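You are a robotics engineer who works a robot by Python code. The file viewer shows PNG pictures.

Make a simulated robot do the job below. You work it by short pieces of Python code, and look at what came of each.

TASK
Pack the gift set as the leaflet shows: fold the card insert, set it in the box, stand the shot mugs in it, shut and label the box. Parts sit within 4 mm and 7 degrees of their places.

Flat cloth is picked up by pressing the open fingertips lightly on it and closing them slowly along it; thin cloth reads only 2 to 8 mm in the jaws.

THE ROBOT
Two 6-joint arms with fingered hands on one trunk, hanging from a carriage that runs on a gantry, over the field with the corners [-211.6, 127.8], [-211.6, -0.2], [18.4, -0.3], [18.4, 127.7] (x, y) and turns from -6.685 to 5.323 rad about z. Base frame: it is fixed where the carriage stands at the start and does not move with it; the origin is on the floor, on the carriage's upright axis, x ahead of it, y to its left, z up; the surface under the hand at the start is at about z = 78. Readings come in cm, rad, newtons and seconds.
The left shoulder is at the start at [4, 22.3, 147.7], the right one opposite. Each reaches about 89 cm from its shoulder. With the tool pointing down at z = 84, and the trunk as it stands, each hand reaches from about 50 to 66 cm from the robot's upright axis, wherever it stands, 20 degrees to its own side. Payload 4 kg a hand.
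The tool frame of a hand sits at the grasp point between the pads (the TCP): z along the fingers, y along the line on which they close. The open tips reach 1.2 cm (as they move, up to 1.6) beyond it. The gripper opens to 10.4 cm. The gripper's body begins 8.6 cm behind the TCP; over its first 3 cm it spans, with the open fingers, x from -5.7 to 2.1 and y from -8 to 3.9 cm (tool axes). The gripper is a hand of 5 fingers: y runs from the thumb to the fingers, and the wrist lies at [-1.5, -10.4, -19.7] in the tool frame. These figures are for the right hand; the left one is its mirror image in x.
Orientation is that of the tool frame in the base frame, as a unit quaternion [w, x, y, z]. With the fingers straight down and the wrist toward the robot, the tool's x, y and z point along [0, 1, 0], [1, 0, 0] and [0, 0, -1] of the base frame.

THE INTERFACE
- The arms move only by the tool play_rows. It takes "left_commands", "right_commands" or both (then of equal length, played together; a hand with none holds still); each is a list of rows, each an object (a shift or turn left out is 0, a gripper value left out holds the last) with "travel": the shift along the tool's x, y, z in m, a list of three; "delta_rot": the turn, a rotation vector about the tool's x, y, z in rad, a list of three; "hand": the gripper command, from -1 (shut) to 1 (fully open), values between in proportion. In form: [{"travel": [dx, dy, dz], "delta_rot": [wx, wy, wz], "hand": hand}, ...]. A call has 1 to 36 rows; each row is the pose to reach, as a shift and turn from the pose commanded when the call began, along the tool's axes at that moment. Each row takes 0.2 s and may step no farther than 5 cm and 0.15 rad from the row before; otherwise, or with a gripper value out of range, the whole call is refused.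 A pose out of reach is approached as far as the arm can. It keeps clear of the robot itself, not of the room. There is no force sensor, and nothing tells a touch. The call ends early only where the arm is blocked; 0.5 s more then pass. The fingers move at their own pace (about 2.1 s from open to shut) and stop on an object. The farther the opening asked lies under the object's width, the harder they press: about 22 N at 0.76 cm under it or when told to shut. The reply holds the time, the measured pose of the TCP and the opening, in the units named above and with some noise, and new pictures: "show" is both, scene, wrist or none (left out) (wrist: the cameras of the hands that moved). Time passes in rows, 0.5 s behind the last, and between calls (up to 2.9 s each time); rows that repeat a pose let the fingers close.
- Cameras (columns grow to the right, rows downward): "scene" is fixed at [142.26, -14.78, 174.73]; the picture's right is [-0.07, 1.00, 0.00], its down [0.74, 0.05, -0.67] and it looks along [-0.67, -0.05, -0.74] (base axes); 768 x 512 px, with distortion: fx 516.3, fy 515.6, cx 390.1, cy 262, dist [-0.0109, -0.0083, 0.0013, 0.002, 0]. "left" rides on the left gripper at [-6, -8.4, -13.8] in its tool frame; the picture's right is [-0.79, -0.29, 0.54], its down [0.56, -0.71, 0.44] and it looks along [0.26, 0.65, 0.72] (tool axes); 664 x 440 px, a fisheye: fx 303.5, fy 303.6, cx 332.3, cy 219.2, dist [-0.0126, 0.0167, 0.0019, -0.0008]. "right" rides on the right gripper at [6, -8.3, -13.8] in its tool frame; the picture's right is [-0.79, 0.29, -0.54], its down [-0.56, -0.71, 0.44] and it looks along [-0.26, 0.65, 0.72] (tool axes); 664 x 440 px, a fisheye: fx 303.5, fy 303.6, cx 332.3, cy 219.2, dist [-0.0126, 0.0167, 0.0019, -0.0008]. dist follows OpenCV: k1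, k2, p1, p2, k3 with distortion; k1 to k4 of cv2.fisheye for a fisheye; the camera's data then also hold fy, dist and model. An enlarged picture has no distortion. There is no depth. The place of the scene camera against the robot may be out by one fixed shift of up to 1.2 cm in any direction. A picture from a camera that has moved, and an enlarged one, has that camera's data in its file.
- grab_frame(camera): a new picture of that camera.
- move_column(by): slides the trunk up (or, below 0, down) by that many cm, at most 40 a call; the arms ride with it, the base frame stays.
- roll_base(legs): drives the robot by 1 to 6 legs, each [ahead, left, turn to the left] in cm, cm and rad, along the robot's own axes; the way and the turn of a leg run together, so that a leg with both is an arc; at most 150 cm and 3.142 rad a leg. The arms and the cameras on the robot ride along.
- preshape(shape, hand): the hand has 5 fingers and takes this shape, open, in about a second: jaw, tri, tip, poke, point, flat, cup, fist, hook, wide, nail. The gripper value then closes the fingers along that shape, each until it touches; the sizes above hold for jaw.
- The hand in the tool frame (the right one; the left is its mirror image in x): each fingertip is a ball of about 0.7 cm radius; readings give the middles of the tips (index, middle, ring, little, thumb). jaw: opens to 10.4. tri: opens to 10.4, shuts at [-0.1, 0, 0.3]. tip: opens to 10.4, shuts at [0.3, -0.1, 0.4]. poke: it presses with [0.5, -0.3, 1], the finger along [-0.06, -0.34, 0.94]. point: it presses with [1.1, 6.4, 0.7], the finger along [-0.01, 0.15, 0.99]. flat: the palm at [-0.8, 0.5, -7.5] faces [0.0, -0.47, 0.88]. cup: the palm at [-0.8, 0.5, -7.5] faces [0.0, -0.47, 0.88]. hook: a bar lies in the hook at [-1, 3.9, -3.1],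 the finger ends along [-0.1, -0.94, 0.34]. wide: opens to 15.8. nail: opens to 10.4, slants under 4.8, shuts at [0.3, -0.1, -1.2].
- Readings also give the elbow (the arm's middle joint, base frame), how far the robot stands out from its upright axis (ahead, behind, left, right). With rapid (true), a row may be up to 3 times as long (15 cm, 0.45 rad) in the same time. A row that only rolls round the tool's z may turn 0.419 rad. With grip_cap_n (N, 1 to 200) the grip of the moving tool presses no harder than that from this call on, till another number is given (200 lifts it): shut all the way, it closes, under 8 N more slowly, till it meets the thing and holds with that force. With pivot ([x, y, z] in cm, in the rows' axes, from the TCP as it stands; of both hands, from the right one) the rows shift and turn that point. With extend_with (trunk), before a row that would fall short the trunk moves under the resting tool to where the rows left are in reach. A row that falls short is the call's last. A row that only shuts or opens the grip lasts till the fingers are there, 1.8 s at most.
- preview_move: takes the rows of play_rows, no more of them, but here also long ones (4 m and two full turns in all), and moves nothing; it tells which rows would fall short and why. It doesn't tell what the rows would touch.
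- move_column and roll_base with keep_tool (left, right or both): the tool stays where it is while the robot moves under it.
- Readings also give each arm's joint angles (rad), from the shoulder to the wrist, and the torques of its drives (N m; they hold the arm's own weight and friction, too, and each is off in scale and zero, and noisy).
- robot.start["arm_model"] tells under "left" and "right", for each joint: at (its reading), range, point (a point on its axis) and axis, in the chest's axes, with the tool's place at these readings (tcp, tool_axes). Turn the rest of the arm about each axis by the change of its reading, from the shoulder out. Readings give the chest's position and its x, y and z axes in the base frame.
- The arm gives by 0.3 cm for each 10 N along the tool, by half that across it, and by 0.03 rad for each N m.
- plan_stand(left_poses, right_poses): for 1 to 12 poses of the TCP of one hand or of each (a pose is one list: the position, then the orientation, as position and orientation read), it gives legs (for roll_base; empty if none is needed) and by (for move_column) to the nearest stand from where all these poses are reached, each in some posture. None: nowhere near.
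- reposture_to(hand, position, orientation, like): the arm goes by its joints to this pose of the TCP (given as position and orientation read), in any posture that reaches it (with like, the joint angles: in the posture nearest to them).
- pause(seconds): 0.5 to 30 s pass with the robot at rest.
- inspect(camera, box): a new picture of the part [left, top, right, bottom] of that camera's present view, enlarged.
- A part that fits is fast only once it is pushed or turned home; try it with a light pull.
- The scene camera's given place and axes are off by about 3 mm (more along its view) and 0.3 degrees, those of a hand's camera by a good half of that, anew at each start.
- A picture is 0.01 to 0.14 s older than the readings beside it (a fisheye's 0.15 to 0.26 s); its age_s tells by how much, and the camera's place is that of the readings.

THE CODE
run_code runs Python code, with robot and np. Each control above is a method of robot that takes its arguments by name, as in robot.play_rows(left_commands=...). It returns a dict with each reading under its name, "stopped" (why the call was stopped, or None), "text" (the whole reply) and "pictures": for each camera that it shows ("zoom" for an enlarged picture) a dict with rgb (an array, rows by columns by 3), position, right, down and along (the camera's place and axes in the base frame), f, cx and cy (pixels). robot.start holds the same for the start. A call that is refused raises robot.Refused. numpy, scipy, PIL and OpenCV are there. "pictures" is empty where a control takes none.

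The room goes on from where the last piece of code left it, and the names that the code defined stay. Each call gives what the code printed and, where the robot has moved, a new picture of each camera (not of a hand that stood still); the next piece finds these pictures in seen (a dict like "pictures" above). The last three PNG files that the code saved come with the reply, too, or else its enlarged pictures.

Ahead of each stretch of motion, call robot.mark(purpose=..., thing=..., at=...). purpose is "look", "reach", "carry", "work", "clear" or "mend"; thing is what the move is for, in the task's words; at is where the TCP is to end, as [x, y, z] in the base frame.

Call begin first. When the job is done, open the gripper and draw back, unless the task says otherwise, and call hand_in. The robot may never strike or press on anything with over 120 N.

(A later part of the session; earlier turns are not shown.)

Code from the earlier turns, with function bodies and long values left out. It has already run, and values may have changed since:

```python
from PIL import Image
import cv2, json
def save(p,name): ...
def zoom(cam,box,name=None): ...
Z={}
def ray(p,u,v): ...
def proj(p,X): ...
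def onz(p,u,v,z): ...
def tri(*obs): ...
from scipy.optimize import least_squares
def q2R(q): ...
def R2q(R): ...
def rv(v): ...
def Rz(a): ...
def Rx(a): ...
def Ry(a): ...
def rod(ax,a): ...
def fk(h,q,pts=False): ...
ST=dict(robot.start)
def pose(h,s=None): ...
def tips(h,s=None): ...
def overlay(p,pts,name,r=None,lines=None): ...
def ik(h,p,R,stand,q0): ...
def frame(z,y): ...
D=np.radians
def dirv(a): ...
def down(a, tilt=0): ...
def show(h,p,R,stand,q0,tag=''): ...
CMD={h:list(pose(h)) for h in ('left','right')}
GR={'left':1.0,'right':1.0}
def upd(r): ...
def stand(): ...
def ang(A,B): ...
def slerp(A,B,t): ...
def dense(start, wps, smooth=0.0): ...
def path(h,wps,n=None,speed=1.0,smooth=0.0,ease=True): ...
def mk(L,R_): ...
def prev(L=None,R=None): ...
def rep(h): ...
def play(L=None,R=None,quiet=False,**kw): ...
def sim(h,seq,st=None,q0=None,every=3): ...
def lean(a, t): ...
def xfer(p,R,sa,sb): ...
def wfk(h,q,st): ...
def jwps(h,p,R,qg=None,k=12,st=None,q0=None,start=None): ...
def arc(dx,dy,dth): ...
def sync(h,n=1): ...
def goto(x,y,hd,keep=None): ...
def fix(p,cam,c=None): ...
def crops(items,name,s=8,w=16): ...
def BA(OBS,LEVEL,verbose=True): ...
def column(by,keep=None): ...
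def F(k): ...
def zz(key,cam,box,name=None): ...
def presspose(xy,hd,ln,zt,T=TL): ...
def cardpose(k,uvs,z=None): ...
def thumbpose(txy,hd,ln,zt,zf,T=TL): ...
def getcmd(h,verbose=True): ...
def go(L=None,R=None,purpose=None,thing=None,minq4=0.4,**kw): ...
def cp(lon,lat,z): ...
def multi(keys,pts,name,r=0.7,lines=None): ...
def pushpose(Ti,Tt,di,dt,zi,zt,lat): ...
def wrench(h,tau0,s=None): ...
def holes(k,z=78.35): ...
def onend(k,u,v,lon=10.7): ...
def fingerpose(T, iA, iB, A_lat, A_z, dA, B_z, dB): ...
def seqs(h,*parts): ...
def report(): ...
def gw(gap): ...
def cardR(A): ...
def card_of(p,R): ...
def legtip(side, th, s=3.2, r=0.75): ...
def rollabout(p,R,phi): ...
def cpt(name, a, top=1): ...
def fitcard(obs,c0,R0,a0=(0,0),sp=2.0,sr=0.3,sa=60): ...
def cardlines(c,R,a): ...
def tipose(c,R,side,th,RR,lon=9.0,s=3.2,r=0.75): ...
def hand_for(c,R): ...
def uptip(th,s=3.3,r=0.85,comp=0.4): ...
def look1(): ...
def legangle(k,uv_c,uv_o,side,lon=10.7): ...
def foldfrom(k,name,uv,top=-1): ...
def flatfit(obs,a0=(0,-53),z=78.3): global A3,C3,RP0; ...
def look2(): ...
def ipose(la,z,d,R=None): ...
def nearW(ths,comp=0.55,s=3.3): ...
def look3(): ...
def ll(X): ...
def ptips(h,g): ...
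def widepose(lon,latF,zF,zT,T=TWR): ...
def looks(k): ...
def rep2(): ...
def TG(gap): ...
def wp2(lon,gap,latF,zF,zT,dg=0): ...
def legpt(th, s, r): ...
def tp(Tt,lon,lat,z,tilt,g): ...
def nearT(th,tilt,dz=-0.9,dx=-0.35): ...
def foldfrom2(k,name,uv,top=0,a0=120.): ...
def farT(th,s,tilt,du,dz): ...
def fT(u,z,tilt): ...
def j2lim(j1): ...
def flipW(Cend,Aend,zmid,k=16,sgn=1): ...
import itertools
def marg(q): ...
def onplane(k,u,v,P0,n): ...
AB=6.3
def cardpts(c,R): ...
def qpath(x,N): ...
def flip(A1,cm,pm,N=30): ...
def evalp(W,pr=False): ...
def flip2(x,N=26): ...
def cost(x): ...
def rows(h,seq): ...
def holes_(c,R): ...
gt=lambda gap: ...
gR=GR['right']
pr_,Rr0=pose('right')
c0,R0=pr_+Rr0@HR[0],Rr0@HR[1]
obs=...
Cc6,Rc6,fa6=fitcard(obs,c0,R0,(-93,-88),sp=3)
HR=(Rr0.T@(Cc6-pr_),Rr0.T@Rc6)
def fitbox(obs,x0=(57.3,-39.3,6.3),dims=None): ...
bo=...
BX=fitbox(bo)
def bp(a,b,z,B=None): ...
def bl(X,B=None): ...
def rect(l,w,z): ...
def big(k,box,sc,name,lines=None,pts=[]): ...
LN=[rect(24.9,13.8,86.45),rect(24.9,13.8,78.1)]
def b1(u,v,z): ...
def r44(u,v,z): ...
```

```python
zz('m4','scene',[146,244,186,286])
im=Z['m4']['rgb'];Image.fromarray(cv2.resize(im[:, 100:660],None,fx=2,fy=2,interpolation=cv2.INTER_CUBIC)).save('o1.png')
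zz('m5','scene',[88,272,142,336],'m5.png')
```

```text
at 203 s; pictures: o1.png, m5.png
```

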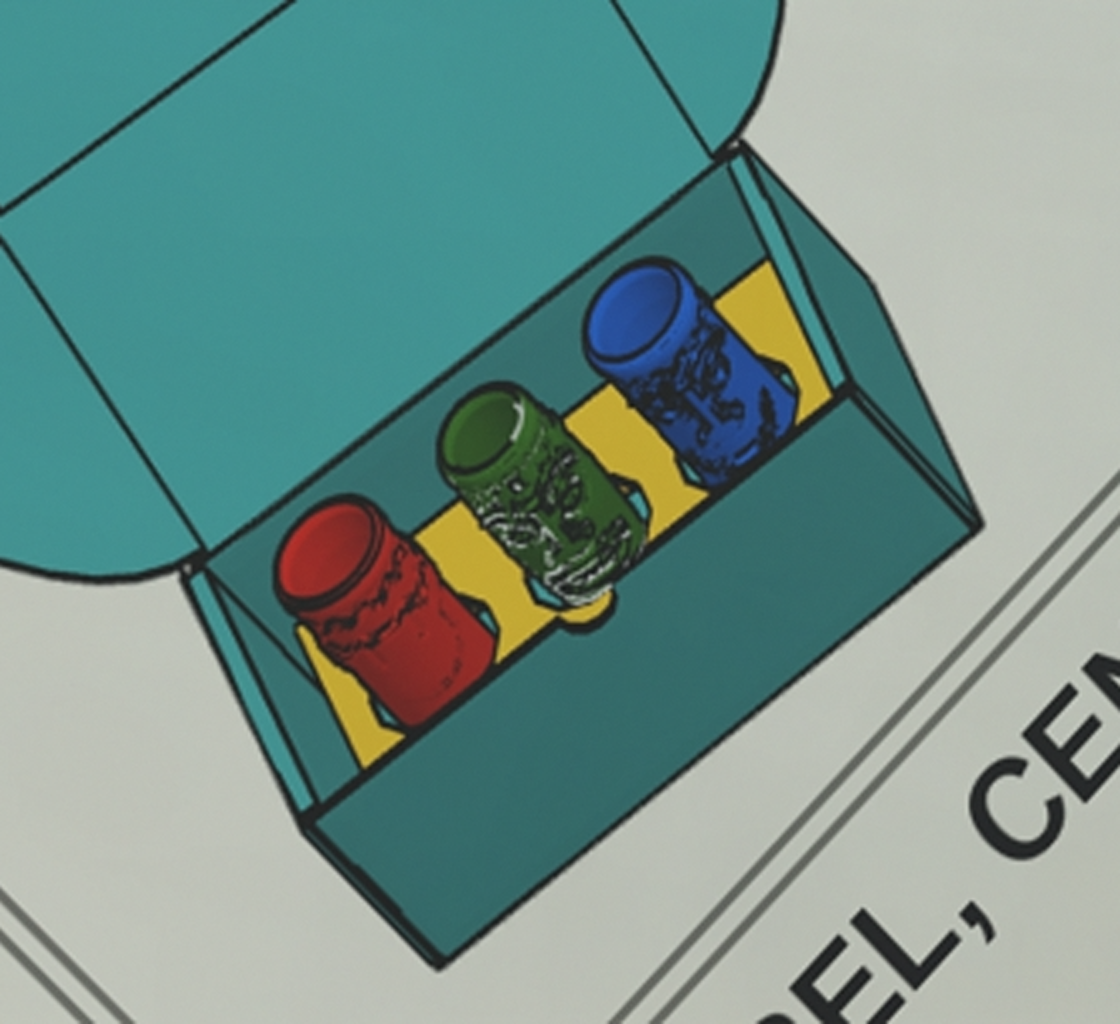

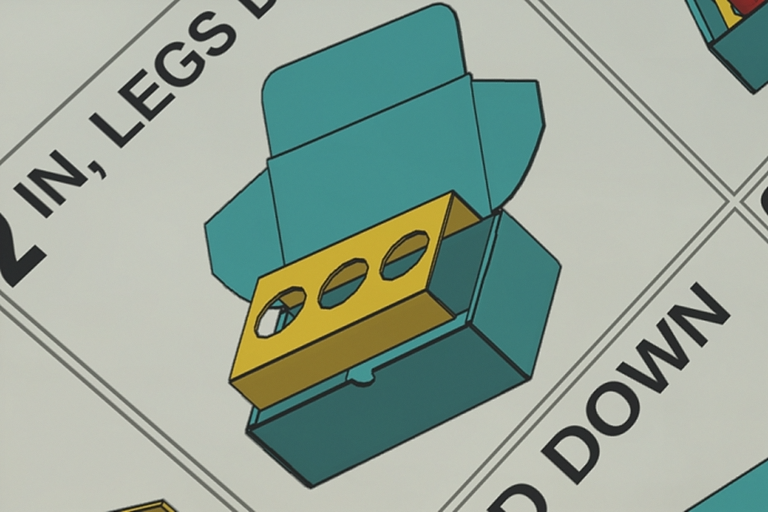

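```python
def fitdraw(P3,P2):
    P3=np.array(P3,float);P2=np.array(P2,float)
    A=np.c_[P3,np.ones(len(P3))];M=np.linalg.lstsq(A,P2,rcond=None)[0].T
    def pr(x,X):
        X=np.atleast_2d(X);w=1+X@x[8:11];return (np.c_[X,np.ones(len(X))]@x[:8].reshape(2,4).T)/w[:,None]
    s=least_squares(lambda x:(pr(x,P3)-P2).ravel(),np.r_[M.ravel(),0,0,0]);print(s.fun.round(1),s.x[8:].round(4));return lambda X:pr(s.x,X)
l,w,h=12.4,7.06,8.35
pr3=fitdraw([(l,-w,h),(-l,-w,h),(l,w,h),(-l,w,h),(l,w,0),(-l,w,0),(-l,-w,0)],[(183,570),(745,143),(302,826),(852,386),(438,968),(981,523),(873,283)])
for zd in(4.2,4.4):
    out=[]
    for uv in[(298,626),(412,535),(565,415),(715,302),(768,262),(362,768)]:
        out.append(least_squares(lambda x:pr3([x[0],x[1],zd])[0]-uv,[0,0]).x.round(2).tolist())
    print(zd,out)
print([least_squares(lambda x:pr3([x[0],x[1],7.5])[0]-uv,[0,0]).x.round(2).tolist() for uv in[(330,552),(484,432),(637,311)]])
pr2=fitdraw([(-l,-w,h),(l,w,h),(-l,w,h),(l,w,0),(-l,w,0),(-l,-w,0),(11.2,-6.9,21.7),(-11.2,-6.9,21.7)],[(502,209),(246,430),(472,323),(311,488),(531,378),(561,266),(268,160),(471,73)])
I3=np.array([(10.7,-6.08,0),(-10.7,-6.08,0),(10.7,6.08,0),(-10.7,6.08,0),(-10.7,6.08,-4.08)]);I2=np.array([(257,277),(453,191),(230,380),(426,290),(455,319)])
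s=least_squares(lambda x:(pr2(I3+[0,x[0],x[1]])-I2).ravel(),[0,14]);print(s.x,s.fun.round(1))
```

```text
[ 0.2  0.4 -0.3  0.3 -0.8 -0.8  1.   0.1  0.6  0.4 -0.8  0.3  0.1 -0.7] [-0.0023  0.0004 -0.0005]
4.2 [[10.74, -6.3], [5.8, -6.41], [-0.97, -6.47], [-7.76, -6.33], [-10.21, -6.28], [10.78, 1.56]]
4.4 [[10.68, -6.05], [5.75, -6.16], [-1.03, -6.22], [-7.81, -6.08], [-10.26, -6.04], [10.73, 1.81]]
[[7.78, -4.26], [1.05, -4.31], [-5.87, -4.45]]
[ 22.5  -5.1  -1.6   0.8   9.6  -5.9   2.3  -0.9 -11.3   6.6 -10.9   0.7
  -0.   -0.3 -10.6   4.1] [-0.0014 -0.0183 -0.0126]
[ 2.14559736 13.62872359] [ 53.  -17.   30.   -9.3 -35.7  14.1   1.9  -5.2  -1.2   7.4]
at 203 s; pictures: none, as the robot has not moved
```

```python
pr_,Rr0=pose('right')
X=onplane('s49',207,100,pr_+Rr0@[0,-9,0],Rr0[:,1]);print('housing',((X-pr_)@Rr0).round(1))
X=onplane('s49',243,310,pr_+Rr0@[0,-4,0],Rr0[:,1]);print('ring',((X-pr_)@Rr0).round(1))
print('flap top -x',bl(onplane('s49',205,42,bp(-10,0,0),dirv(BX[2]))).round(1),'flap +x',bl(onplane('s49',151,318,bp(9.5,0,0),dirv(BX[2]))).round(1),'lid top +x',bl(onplane('s49',176,455,bp(11.2,0,0),dirv(BX[2]))).round(1))
def insp(z,roll,dy=-0.05,dx=0):
    Rc=cardR(BX[2]+180)@Rx(np.pi)@Rx(D(roll));Rh=Rc@HR[1].T;return bp(dx,dy,z)-Rh@HR[0],Rh
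for ro in(-3,0,3): p,R=insp(92,ro);print(ro,bl(p).round(2),(R[:,2]@Rz(D(BX[2]))).round(3),bl(p+R@[-1.5,-10.4,-19.7]).round(1))
```

```text
housing [ -5.2  -9.  -22.8]
ring [ -4.3  -4.  -15.9]
flap top -x [-10.   -7.  106.7] flap +x [  9.5  -7.  106.3] lid top +x [11.2 -6.9 99.7]
-3 [-0.16 -0.07 91.48] [-0.034  0.153 -0.988] [ -9.9  -4.4 111.1]
0 [-0.16 -0.09 91.48] [-0.034  0.101 -0.994] [ -9.9  -3.4 111.3]
3 [-0.16 -0.12 91.49] [-0.034  0.049 -0.998] [ -9.9  -2.4 111.4]
at 203 s; pictures: none, as the robot has not moved
```

```python
Rs=path('right',[insp(92.8,3.2,0.7,4.0),insp(91.9,3.2,0.15,0)],smooth=0.5,n=8)
sim('right',Rs+[(*insp(82.4,3.2),0)],every=4)
r=go(None,Rs,purpose='carry',thing='card insert')
if r is not None:
    zz('s50','scene',[255,190,365,300],'s50.png'); zz('r50','right',[60,90,460,440],'r50.png');zz('l50','left',[500,40,664,225],'l50.png')
```

```text
3 [ 64.8 -37.7  92.6] e0.0 [ 0.53 -0.17  1.77  0.13 -1.74 -0.38] elb [ 34. -24.  96.] wr [ 55. -41. 113.]
   7 [ 56.9 -39.5  91.4] e0.0 [ 0.36 -0.02  2.02  0.3  -1.84 -0.31] elb [ 27. -27.  92.] wr [ 47. -43. 111.]
   8 [ 56.9 -39.7  81.9] e0.0 [ 0.23 -0.01  1.87  0.29 -1.56 -0.4 ] elb [ 23. -26.  91.] wr [ 47. -43. 102.]
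right rows 9 worst 0.02 jump 0.28
right pos [ 56.93 -39.58  91.22] err [ 0.02 -0.09 -0.17] rot err [-0.002 -0.002  0.   ] gap 7.87 
   q [0.36, -0.026, 0.0, 2.021, 0.29, -1.831, -0.319] tau [14.3, -0.01, 0.14, 6.38, -0.18, 0.53, 0.16] elb [27.2, -27.04, 92.39]
at 205 s; pictures: scene, right, s50.png, r50.png, l50.png
```

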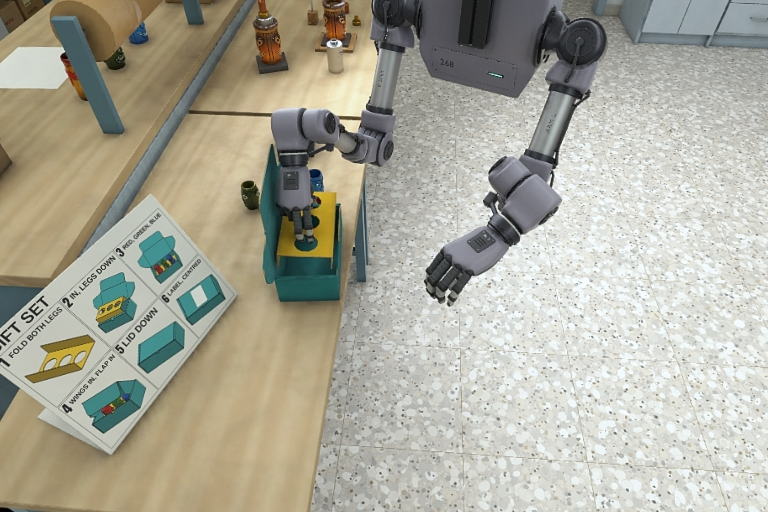

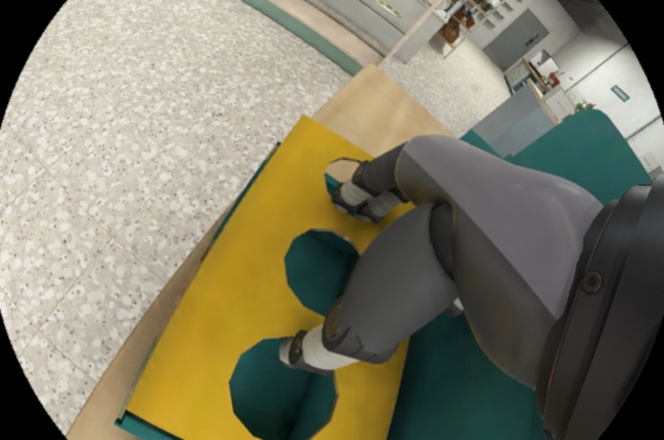

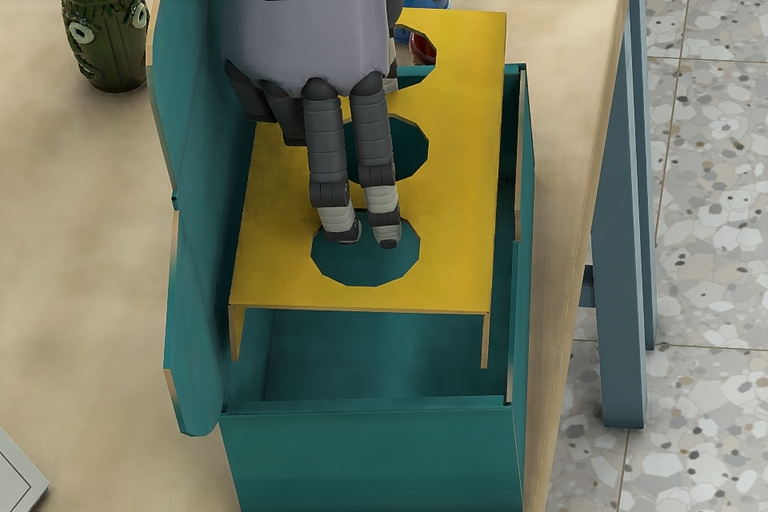

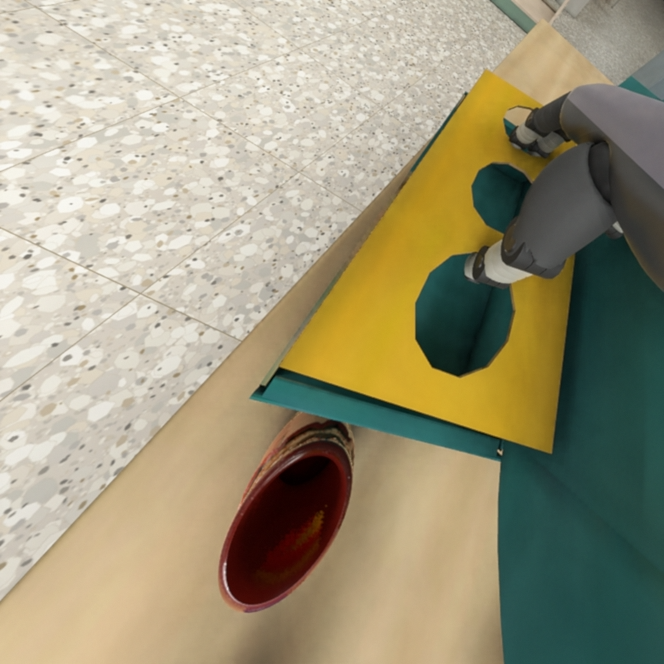

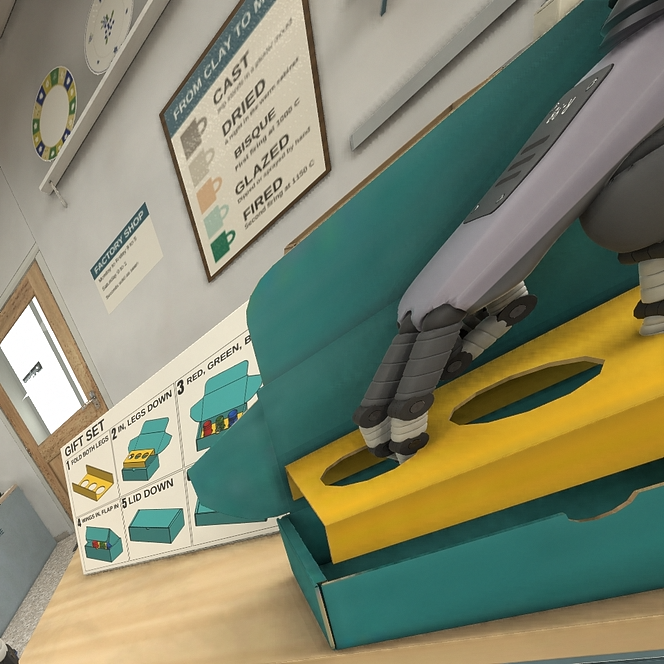

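```python
pr_,Rr0=pose('right');c0,R0=pr_+Rr0@HR[0],Rr0@HR[1]
obs=[('s50','fcB',229,304,-1),('s50','ncB',490,312,-1),('s50','ncF',506,12,-1),('s50','foB',235,361,0),('s50','noB',484,368,0),
('r50','ncB',486,69,-1),('r50','ncF',280,366,-1),('r50','fcF',551,453,-1),('l50','ncB',327,525,-1),('l50','noB',334,563,-1),('l50','fcB',285,466,-1)]
Cc6,Rc6,fa6=fitcard(obs,c0,R0,(-93,-88),sp=3)
print(bl(Cc6).round(2));print({n:bl(Cc6+Rc6@cpt(n,fa6,-1)).round(2).tolist() for n in['noF','noB','foF','foB','ncF','ncB','fcF','fcB']})
for k,uv in[('r50',(250,398)),('r50',(501,461)),('r50',(467,92)),('r50',(277,375)),('l50',(318,586)),('s50',(513,413)),('s50',(526,64)),('s50',(220,416))]: print(k,bl(onz(F(k),*uv,86.45)).round(2))
```

```text
centre [ 57.22 -39.24  91.99] d [0.13 0.25 0.26] rot [1.6 1.7 0.2] folds [-93.  -89.1] res 6.8
[ 0.16  0.3  91.99]
{'noF': [-10.62, 5.87, 87.81], 'noB': [10.77, 5.75, 87.24], 'foF': [-10.66, -6.11, 88.86], 'foB': [10.73, -6.22, 88.28], 'ncF': [-10.51, 6.31, 91.87], 'ncB': [10.88, 6.2, 91.3], 'fcF': [-10.55, -5.58, 92.91], 'fcB': [10.85, -5.69, 92.33]}
r50 [-12.94   6.75  86.45]
r50 [-12.94  -7.39  86.45]
r50 [12.    6.54 86.45]
r50 [-12.03   6.33  86.45]
l50 [12.36  7.16 86.45]
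s50 [12.79  7.13 86.45]
s50 [-12.39   7.01  86.45]
s50 [12.53 -6.91 86.45]
at 205 s; pictures: none, as the robot has not moved
```

```python
for n,uv in[('fcB',(229,304)),('ncB',(490,312)),('ncF',(506,12))]:
    X0=c0+R0@cpt(n,fa6,-1);print(n,bl(X0).round(2),bl(onz(F('s50'),*uv,X0[2])).round(2))
for n,uv in[('ncB',(486,69)),('ncF',(280,366)),('fcF',(551,453))]:
    X0=c0+R0@cpt(n,fa6,-1);print(n,bl(X0).round(2),bl(onz(F('r50'),*uv,X0[2])).round(2))
print(Z['r50']['position'],F('r50')['position'],pr_+Rr0@[6,-8.3,-13.8])
for z in(86.45,86.8,87.2): print(z,[bl(onz(F('r50'),*uv,z)).round(2).tolist() for uv in[(250,398),(501,461),(467,92)]])
```

```text
fcB [10.71 -5.88 92.21] [10.58 -5.78 92.21]
ncB [10.7   6.04 91.52] [10.83  6.34 91.52]
ncF [-10.7    6.03  91.48] [-10.86   6.33  91.48]
ncB [10.7   6.04 91.52] [10.65  6.06 91.52]
ncF [-10.7    6.03  91.48] [-10.72   6.22  91.48]
fcF [-10.69  -5.89  92.18] [-10.84  -6.15  92.18]
[ 48.76 -34.73 105.52] [ 48.61460998 -34.8550057  105.63397972] [ 48.67928724 -34.84806201 105.53308848]
86.45 [[-12.94, 6.75, 86.45], [-12.94, -7.39, 86.45], [12.0, 6.54, 86.45]]
86.8 [[-12.85, 6.73, 86.8], [-12.85, -7.15, 86.8], [11.64, 6.53, 86.8]]
87.2 [[-12.75, 6.7, 87.2], [-12.75, -6.88, 87.2], [11.22, 6.51, 87.2]]
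at 205 s; pictures: none, as the robot has not moved
```

```python
Rs=seqs('right',([insp(84.0,3.2,0.05,-0.05)],dict(n=8)),([insp(82.5,2.8,0.0,-0.05)],dict(n=4)))
r=go(None,Rs,purpose='carry',thing='card insert')
if r is not None:
    zz('s51','scene',[255,190,365,300],'s51.png'); zz('r51','right',[60,60,460,440],'r51.png')
```

```text
right pos [ 56.94 -39.57  81.92] err [ 0.06  0.07 -0.07] rot err [ 0.001 -0.001 -0.001] gap 7.82 
   q [0.229, -0.012, 0.0, 1.868, 0.302, -1.56, -0.393] tau [12.08, -0.45, 0.05, 7.28, -0.37, 0.62, 0.06] elb [23.03, -25.82, 90.39]
at 208 s; pictures: scene, right, s51.png, r51.png
```

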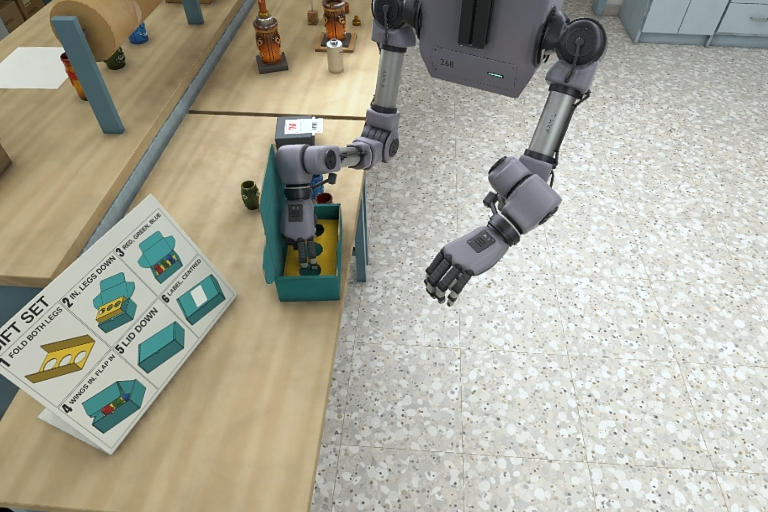

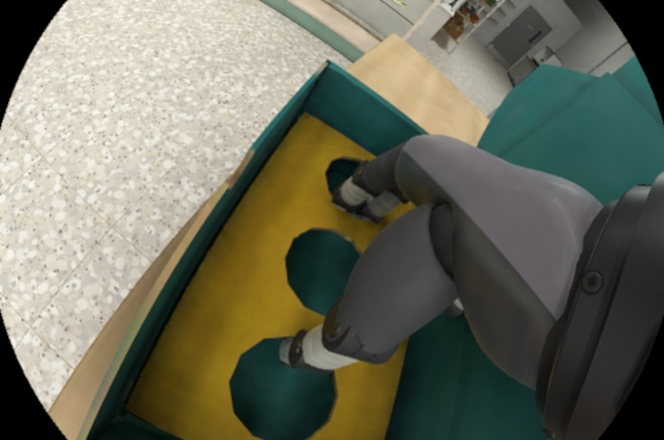

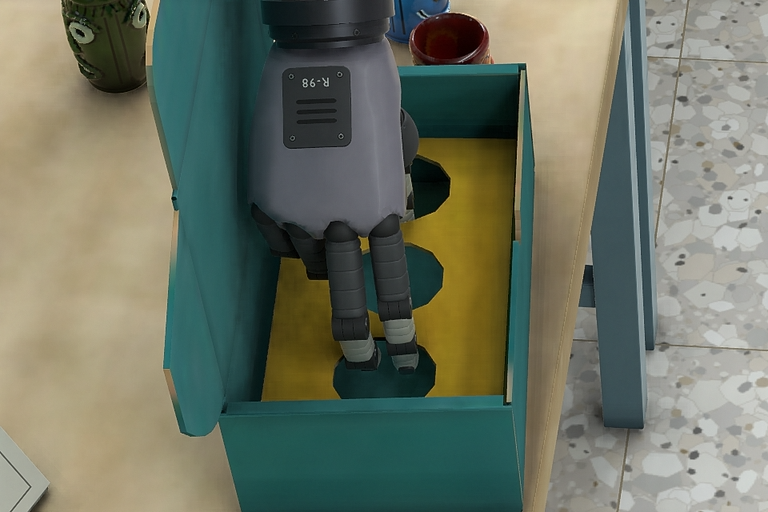

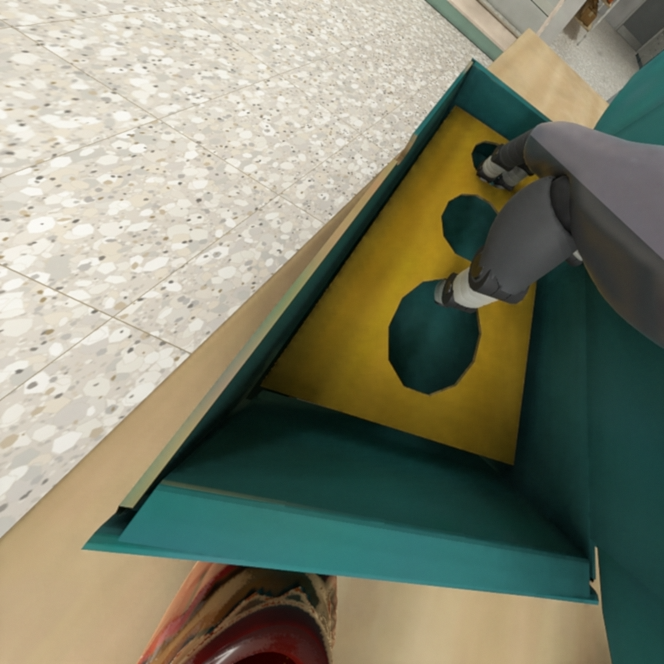

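```python
zz('r52','right',[60,90,460,440])
pr_,Rr0=pose('right');c0,R0=pr_+Rr0@HR[0],Rr0@HR[1]
im=np.hstack([Z['r50']['rgb'][40:140,440:540],Z['r52']['rgb'][40:140,440:540],Z['r50']['rgb'][320:420,230:330],Z['r52']['rgb'][320:420,230:330],Z['r50']['rgb'][400:500,500:600],Z['r52']['rgb'][400:500,500:600]])
Image.fromarray(cv2.resize(np.clip(im*1.8,0,255).astype(np.uint8),None,fx=2,fy=2)).save('o1.png')
p=big('r51',(60,40,620,620),1.6,'o2.png',[rect(24.8,14.12,86.45),rect(23.16,13.6,86.45),rect(21.4,12.16,82.5)]+[[bp(l+2.63*np.cos(t),2.63*np.sin(t),82.5) for t in np.linspace(0,2*np.pi,25)] for l in(-6.81,0,6.81)])
p=big('s51',(200,40,560,512),2,'o3.png',[rect(24.8,14.12,86.45),rect(23.16,13.6,86.45),rect(21.4,12.16,82.5)]+[[bp(l+2.63*np.cos(t),2.63*np.sin(t),82.5) for t in np.linspace(0,2*np.pi,25)] for l in(-6.81,0,6.81)])
```

```text
at 208 s; pictures: o1.png, o2.png, o3.png
```

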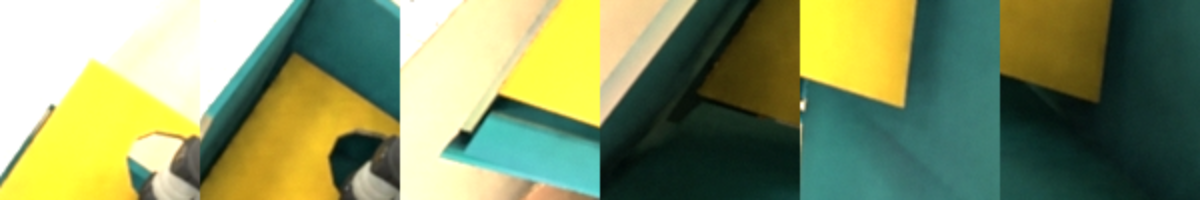

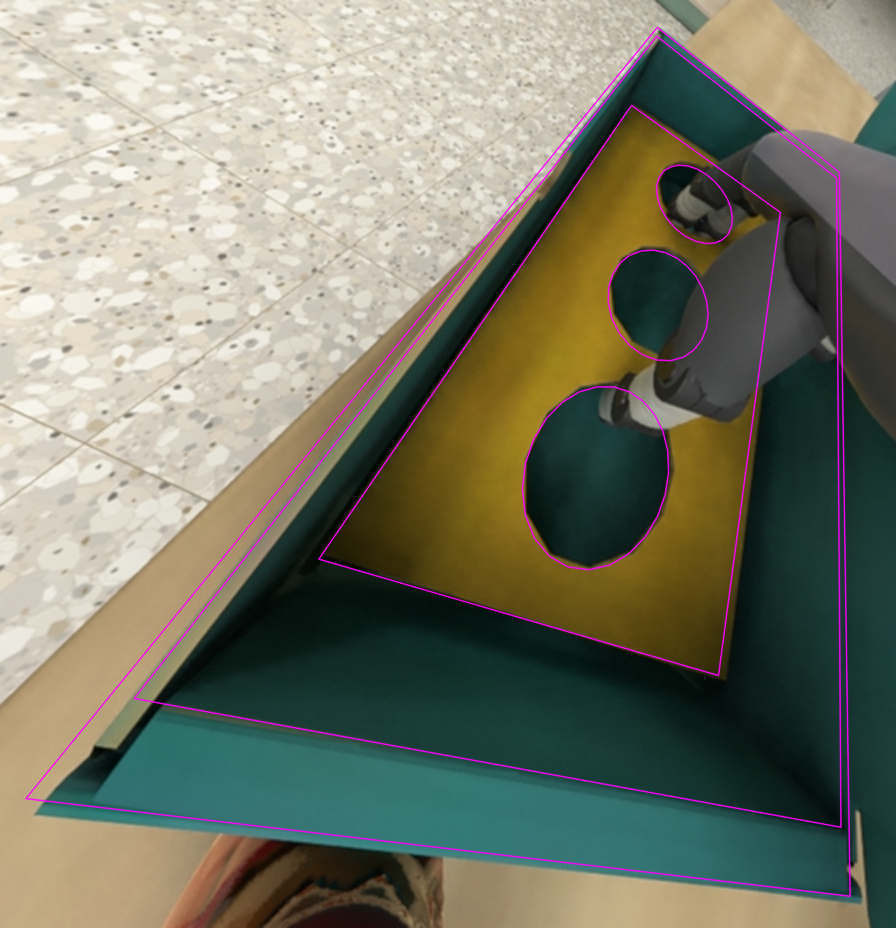

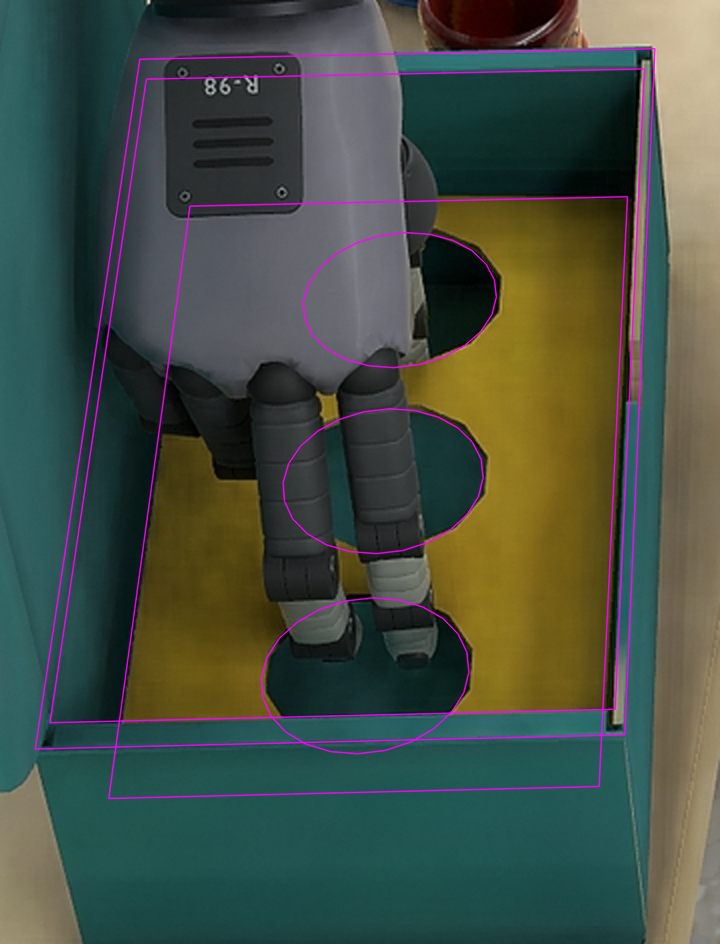

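```python
pS,RS=insp(82.38,2.6,-0.14,-0.08)
Rs=[(pS,RS,gR),(pS,RS,gR),(pS,RS,gt(8.8)),(pS,RS,gt(9.5)),(pS,RS,gt(9.5))]
oc,og=CMD['right'],GR['right'];CMD['right']=[pS,RS];GR['right']=gt(9.5)
Rs+=path('right',[(pS-RS[:,2]*2.0,RS),(bp(-1,1.5,92),down(AB-5),gt(8)),(bp(-3,2.5,95),down(-10),gt(7))],smooth=0.3,n=8);CMD['right'],GR['right']=oc,og
sim('right',Rs,every=4)
r=go(None,Rs,purpose='clear',thing='card insert')
if r is not None:
    zz('s53','scene',[255,190,365,300],'s53.png'); zz('r53','right',[0,150,460,440],'r53.png');zz('m6','scene',[235,160,345,215],'m6.png')
```

```text
3 [ 56.9 -39.8  81.9] e0.0 [ 0.23 -0.    1.87  0.31 -1.56 -0.39] elb [ 23. -26.  91.] wr [ 47. -43. 102.]
   7 [ 56.5 -39.1  87.4] e0.0 [ 0.27 -0.04  2.    0.25 -1.71 -0.35] elb [ 25. -25.  91.] wr [ 47. -42. 107.]
   11 [ 54.1 -37.5  94.6] e0.0 [ 0.31 -0.21  2.2  -0.05 -1.89 -0.29] elb [ 28. -20.  93.] wr [ 44. -37. 114.]
   12 [ 53.8 -37.4  95. ] e0.0 [ 0.32 -0.23  2.21 -0.09 -1.9  -0.29] elb [ 28. -20.  93.] wr [ 43. -37. 115.]
right rows 13 worst 0.02 jump 0.10
PREVIEW right hand would fall short: row 12, 13 (row 12: the arm would meet the robot's body; short by 0.4 cm and 0.017 rad; the last pose is in reach with the trunk moved by 10.0 cm; with extend_with the robot looks for a place from which the rows are in reach)
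right fingertips at the last pose, as now bent (base frame): [[58.7, -37.2, 94.5], [58.2, -39.2, 94.5], [53.0, -40.0, 101.5], [52.5, -41.5, 101.9], [49.5, -36.6, 94.6]]
at 208 s; pictures: scene
```

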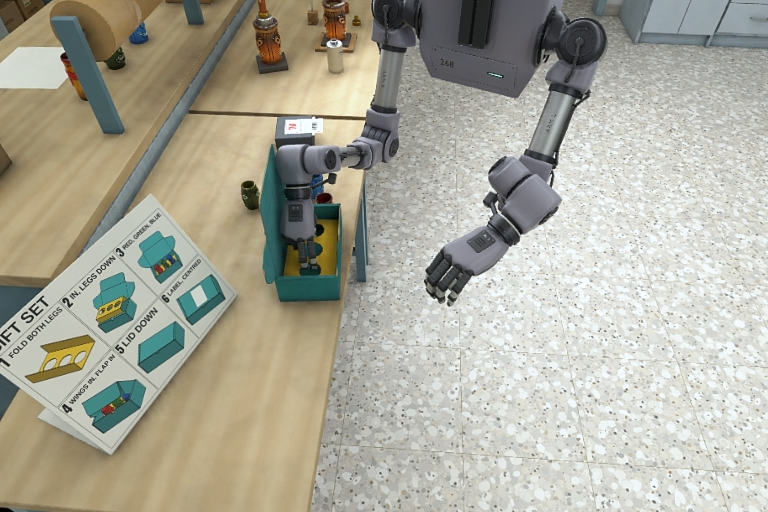

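```python
def j2lim(j1): return np.interp(j1,[-0.5,0,0.3,0.43,0.55,0.7,0.9,1.0,1.5],[-0.1,-0.13,-0.21,-0.25,-0.29,-0.33,-0.365,-0.375,-0.39])
def marg(q): return min((q[1]-j2lim(q[0]))*4,q[3]-0.45,2.45-q[3],1.95-abs(q[5]),2.8-abs(q[4]),2.95-abs(q[6]))
MUG=dict(red=[41.07,-38.69],blue=[31.18,-43.09],green=[36.6,-61.4])
jobs=[(MUG['red'],-80),(bp(6.81,0,0)[:2],-55),(bp(0,0,0)[:2],-45),(bp(-6.81,0,0)[:2],-45),(MUG['green'],-30),(MUG['blue'],-35)]
res=[]
for bx,hd,cz in itertools.product([0,4,8,12],[-20,-15,-10,-5],[118,123.5,128]):
    s2=(bx,-0.1,D(hd),cz);m=[];ez=200
    for xy,h in jobs:
        mm=9
        for z in(84.3,94):
            q,e,P=ik('right',[*xy,z],down(h),s2,[0.4,0,0,1.5,-0.4,-1.4,0.5]);mm=min(mm,marg(q)-e);ez=min(ez,P[3][2])
        m.append(round(mm,2))
    res.append((min(m),bx,hd,cz,m,round(ez)))
res.sort(key=lambda x:-x[0])
for x in res[:10]: print(x)
```

```text
(np.float64(0.0), 0, -10, 128, [np.float64(0.0), np.float64(0.29), np.float64(0.46), np.float64(0.37), np.float64(0.53), np.float64(0.04)], 95)
(np.float64(-0.37), 0, -15, 123.5, [np.float64(-0.37), np.float64(0.26), np.float64(0.43), np.float64(0.28), np.float64(0.53), np.float64(0.04)], 89)
(np.float64(-0.37), 0, -15, 128, [np.float64(-0.37), np.float64(0.07), np.float64(0.46), np.float64(0.29), np.float64(0.6), np.float64(0.12)], 94)
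(np.float64(-0.51), 4, -15, 128, [np.float64(-0.51), np.float64(0.42), np.float64(0.31), np.float64(0.2), np.float64(0.49), np.float64(0.0)], 95)
(np.float64(-0.69), 0, -10, 123.5, [np.float64(0.0), np.float64(0.42), np.float64(0.37), np.float64(0.25), np.float64(-0.69), np.float64(-0.05)], 91)
(np.float64(-1.51), 4, -15, 123.5, [np.float64(-0.5), np.float64(0.43), np.float64(0.3), np.float64(0.19), np.float64(0.42), np.float64(-1.51)], 91)
(np.float64(-2.28), 0, -20, 128, [np.float64(-2.28), np.float64(-1.13), np.float64(0.14), np.float64(-0.03), np.float64(0.53), np.float64(0.19)], 93)
(np.float64(-3.05), 4, -20, 128, [np.float64(-3.05), np.float64(0.12), np.float64(-0.01), np.float64(-0.17), np.float64(0.56), np.float64(0.08)], 94)
(np.float64(-3.06), 0, -20, 123.5, [np.float64(-3.06), np.float64(0.02), np.float64(0.14), np.float64(-0.04), np.float64(0.42), np.float64(0.09)], 89)
(np.float64(-3.36), 0, -15, 118, [np.float64(-0.36), np.float64(0.38), np.float64(0.32), np.float64(0.19), np.float64(0.44), np.float64(-3.36)], 84)
at 208 s; pictures: none, as the robot has not moved
```

```python
def ikb(h,p,R,s2,guesses):
    best=None
    for g in guesses:
        q,e,P=ik(h,p,R,s2,g)
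        if best is None or e<best[1]: best=(q,e,P)
        if e<0.05: break
    return best
GS=[[0.4,0,0,1.5,-0.4,-1.4,0.5],[-0.2,0.3,0,2.0,-0.2,-1.3,0.8],[0.8,-0.2,0,1.0,-0.5,-1.3,0.9]]
jobs=[(MUG['red'],-76),(bp(6.81,0,0)[:2],-50),(bp(0,0,0)[:2],-45),(bp(-6.81,0,0)[:2],-45),(MUG['green'],-30),(MUG['blue'],-45)]
res=[]
for bx,hd,cz in itertools.product([-4,-2,0,2],[-12,-9,-6,-3],[123.5]):
    s2=(bx,-0.1,D(hd),cz);m=[];ez=200
    for xy,h in jobs:
        mm=9
        for z in(84.3,93.5):
            q,e,P=ikb('right',[*xy,z],down(h),s2,GS);mm=min(mm,marg(q)-e);ez=min(ez,P[3][2])
        m.append(round(float(mm),2))
    res.append((min(m),bx,hd,cz,m,round(ez)))
res.sort(key=lambda x:-x[0])
for x in res[:10]: print(x)
```

```text
(0.05, -4, -9, 123.5, [0.1, 0.17, 0.45, 0.32, 0.58, 0.05], 90)
(0.03, -2, -9, 123.5, [0.08, 0.34, 0.4, 0.28, 0.51, 0.03], 90)
(-0.02, -4, -12, 123.5, [-0.02, -0.01, 0.49, 0.36, 0.54, 0.08], 89)
(-0.09, -2, -12, 123.5, [-0.09, 0.25, 0.44, 0.32, 0.56, 0.06], 89)
(-0.15, 0, -12, 123.5, [-0.15, 0.41, 0.41, 0.29, 0.5, 0.04], 89)
(-0.21, 2, -12, 123.5, [-0.21, 0.49, 0.37, 0.26, -0.18, -0.02], 90)
(-0.22, -4, -6, 123.5, [0.05, 0.29, 0.41, 0.28, -0.22, 0.05], 91)
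(-0.61, 0, -9, 123.5, [0.07, 0.49, 0.37, 0.25, -0.61, -0.01], 91)
(-5.76, -2, -6, 123.5, [0.03, 0.45, 0.37, 0.24, -5.76, -0.0], 91)
(-7.24, 2, -9, 123.5, [0.02, 0.45, 0.33, 0.22, -7.24, -1.24], 90)
at 208 s; pictures: none, as the robot has not moved
```

```python
Rs=[(pS,RS,gR),(pS,RS,gR),(pS,RS,gt(8.8)),(pS,RS,gt(9.5)),(pS,RS,gt(9.5))]
oc,og=CMD['right'],GR['right'];CMD['right']=[pS,RS];GR['right']=gt(9.5)
Rs+=path('right',[(pS-RS[:,2]*2.5,RS),(bp(0,0.6,90.5),down(AB),gt(7.5))],smooth=0.3,n=6);CMD['right'],GR['right']=oc,og
r=go(None,Rs,purpose='clear',thing='card insert')
if r is not None:
    zz('s53','scene',[255,190,365,300],'s53.png'); zz('r53','right',[0,150,460,440],'r53.png');zz('m6','scene',[235,160,345,215],'m6.png')
```

```text
right pos [ 57.16 -39.01  90.42] err [ 0.14 -0.05 -0.08] rot err [-0.001 -0.004  0.003] gap 7.46 
   q [0.318, -0.056, 0.0, 2.039, 0.257, -1.772, -0.393] tau [13.5, -0.53, 0.05, 6.42, -0.15, 0.57, 0.15] elb [26.12, -25.54, 91.7]
at 212 s; pictures: scene, right, s53.png, r53.png, m6.png
```

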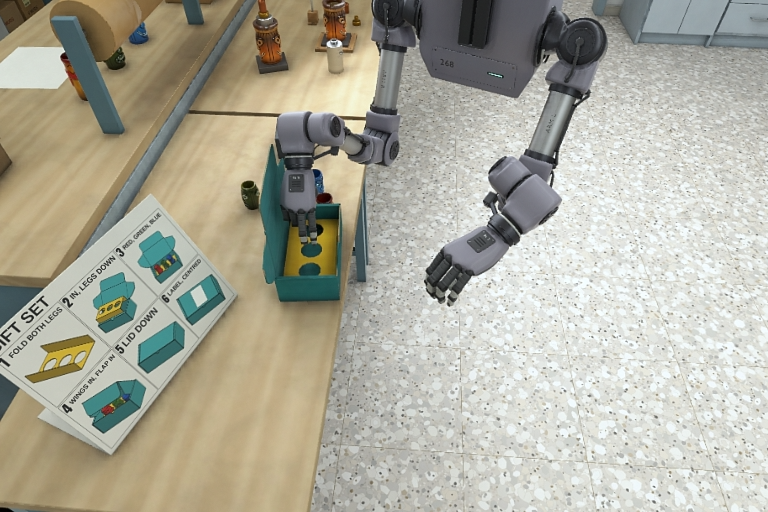

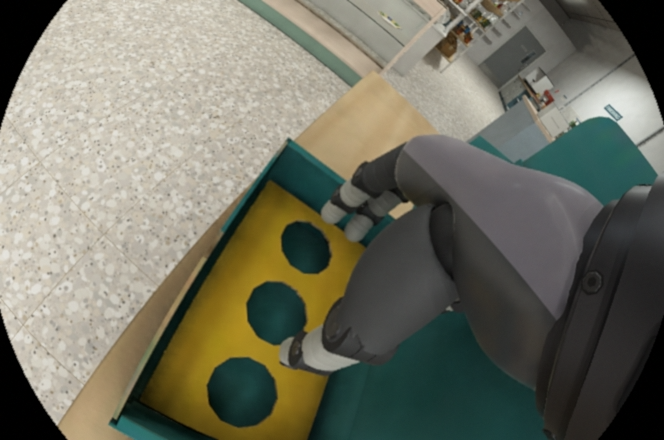

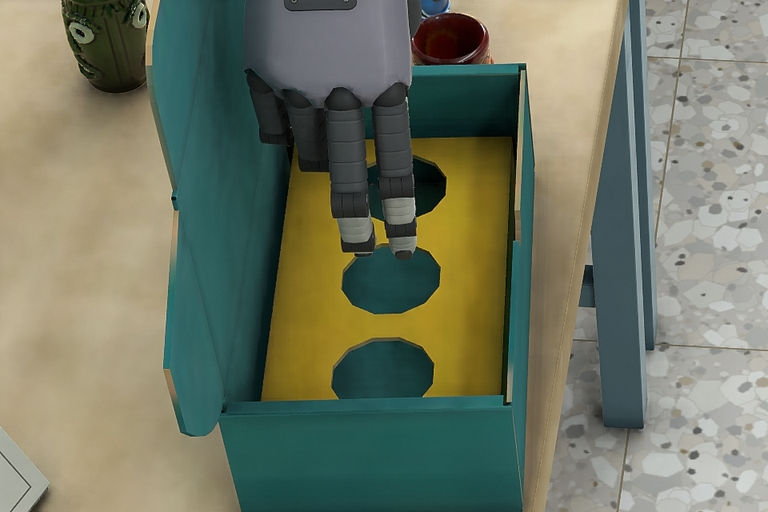

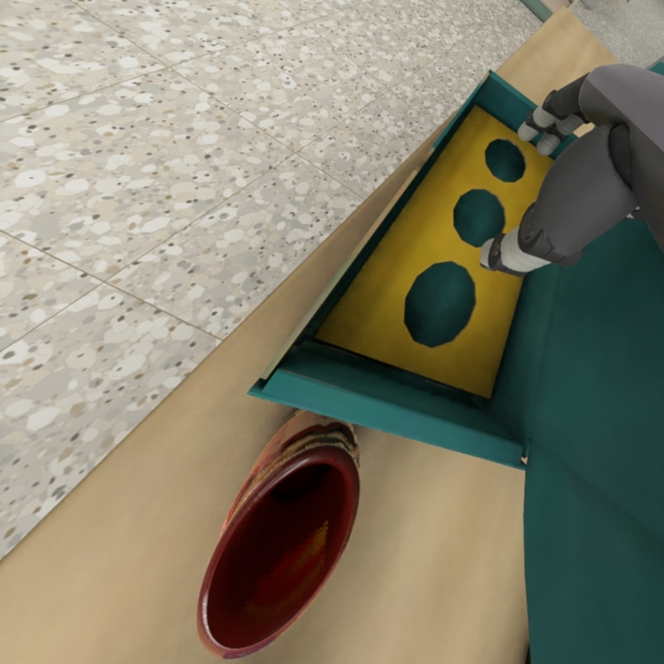

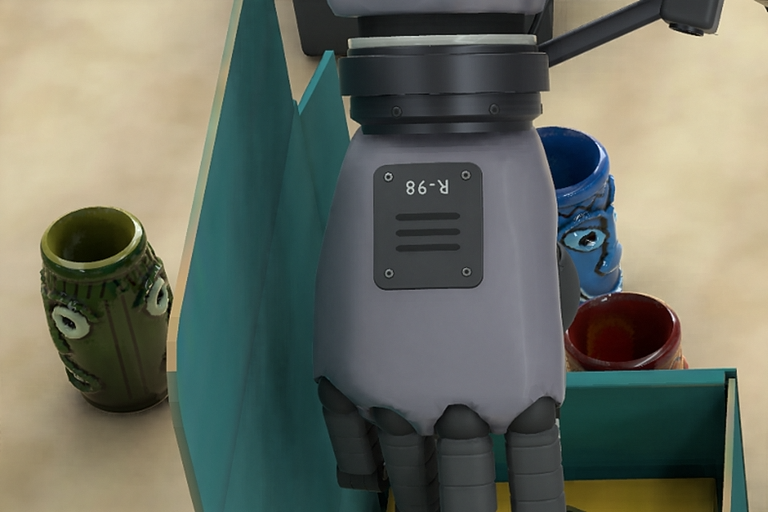

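```python
def circfit(obs,x0,fixz=None):
    # obs: list of (key,u,v) on a horizontal circle ; x0=(x,y,z,r)
    def f(x):
        z=x[2] if fixz is None else fixz;return [np.linalg.norm((onz(F(k),u,v,z)[:2]-x[:2]))-x[3] for k,u,v in obs]+[0.01*(x[2]-x0[2])]
    s=least_squares(f,x0);print(s.x.round(2),'box',bl([*s.x[:2],0])[:2].round(2),np.abs(s.fun).max().round(2));return s.x
circfit([('s53',u,v) for u,v in[(342,279),(353,305),(384,315),(418,308),(439,286),(440,270),(420,249)]],(57,-39.5,82.5,2.6),82.48)
circfit([('s53',u,v) for u,v in[(332,373),(343,349),(380,337),(412,343),(433,366),(432,382),(340,394)]],(64,-39,82.5,2.6),82.48)
circfit([('r53',u,v) for u,v in[(453,216),(459,199),(473,189),(488,192),(503,206),(476,247),(462,238)]],(57,-39.5,82.5,2.6),82.48)
circfit([('r53',u,v) for u,v in[(405,300),(416,277),(434,263),(452,262),(467,271),(476,292),(473,315),(455,338),(432,347),(412,339),(404,321)]],(50,-40,82.5,2.6),82.48)
print(bl(onz(F('r53'),315,337,82.48)),bl(onz(F('r53'),490,398,82.48)),bl(onz(F('r53'),477,106,82.48)),bl(onz(F('s53'),512,138,82.48)),bl(onz(F('s53'),263,399,82.48)))
print('red');red=circfit([('m6',u,v) for u,v in[(620,292),(660,301),(681,330),(668,363),(565,335),(585,300)]]+[('r53',u,v) for u,v in[(330,446),(356,466),(359,500),(330,575),(285,630),(232,658),(203,645),(197,612),(222,540),(262,484),(300,454)]],(41,-38.7,85.3,2.2))
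print('blue');blue=circfit([('m1',u,v) for u,v in[(551,126),(590,135),(610,165),(595,196),(555,206),(512,194),(493,167),(510,138)]],(31,-43,85.3,2.2),85.3)
print('green');green=circfit([('m1',u,v) for u,v in[(97,206),(130,213),(145,238),(128,268),(90,279),(54,269),(40,246),(58,218)]],(36,-61,85.3,2.2),85.3)
print('green bottom',onz(F('m1'),125,413,78.1),'blue',onz(F('m1'),600,300,78.1))
```

```text
[ 57.04 -39.55  82.5    2.59] box [-0.04  0.01] 0.03
[ 63.59 -38.87  82.5    2.56] box [ 6.54 -0.01] 0.18
[ 56.96 -39.79  82.5    2.57] box [-0.14 -0.22] 0.1
[ 50.13 -40.5   82.5    2.65] box [-7.02 -0.21] 0.07
[-10.94127881   5.86798883  82.48      ] [-10.91993492  -6.33752939  82.48      ] [10.66380569  5.64025557 82.48      ] [-10.71445952   6.00815226  82.48      ] [ 8.08946395 -5.90072049 82.48      ]
red
[ 40.85 -38.85  85.13   2.32] box [-16.07   2.4 ] 0.28
blue
[ 31.29 -42.99  85.3    2.44] box [-26.01  -0.72] 0.2
green
[ 37.26 -59.86  85.3    2.11] box [-21.84 -18.12] 0.15
green bottom [ 39.07569875 -59.58936168  78.1       ] blue [ 30.86290727 -41.87194375  78.1       ]
at 212 s; pictures: none, as the robot has not moved
```

```python
s0=stand();pn,Rn=xfer(*CMD['right'],s0,(-3,-0.1,D(-9),s0[3]))
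robot.mark(purpose='reach',thing='red shot mug',at=pn.round(1).tolist())
r=goto(-3,-0.1,-9)
print(getcmd('right')[[0,4]],(CMD['right'][0]+np.array(ST['right_fingertips'])@CMD['right'][1].T)[[0,4]].round(2))
zz('m7','scene',[235,160,345,215],'m7.png');zz('r54','right',[200,200,664,440],'r54.png')
```

```text
stand [ -2.64   -0.1    -0.162 123.39 ] None
left pos [ 60.55   6.69 100.04] err [0.06 0.44 0.15] rot err [ 0.001 -0.015  0.001] gap 3.5 
   q [0.496, -0.037, 0.0, 1.939, 0.435, -1.487, -0.37] tau [15.8, -0.59, -0.42, 5.8, -0.08, 0.84, -0.03] elb [23.46, 17.06, 94.95]
right pos [ 44.65 -28.36  90.37] err [ 0.2   0.25 -0.13] rot err [ 0.001 -0.006  0.01 ] gap 7.66 
   q [0.318, -0.056, 0.0, 2.039, 0.258, -1.772, -0.391] tau [12.99, -0.27, 0.0, 6.77, -0.27, 0.61, 0.11] elb [11.19, -22.78, 91.62]
[[ 48.4 -25.8  90. ]
 [ 40.4 -29.9  90. ]] [[ 48.43 -26.13  90.12]
 [ 40.26 -30.12  90.21]]
at 214 s; pictures: scene, right, left, m7.png, r54.png
```

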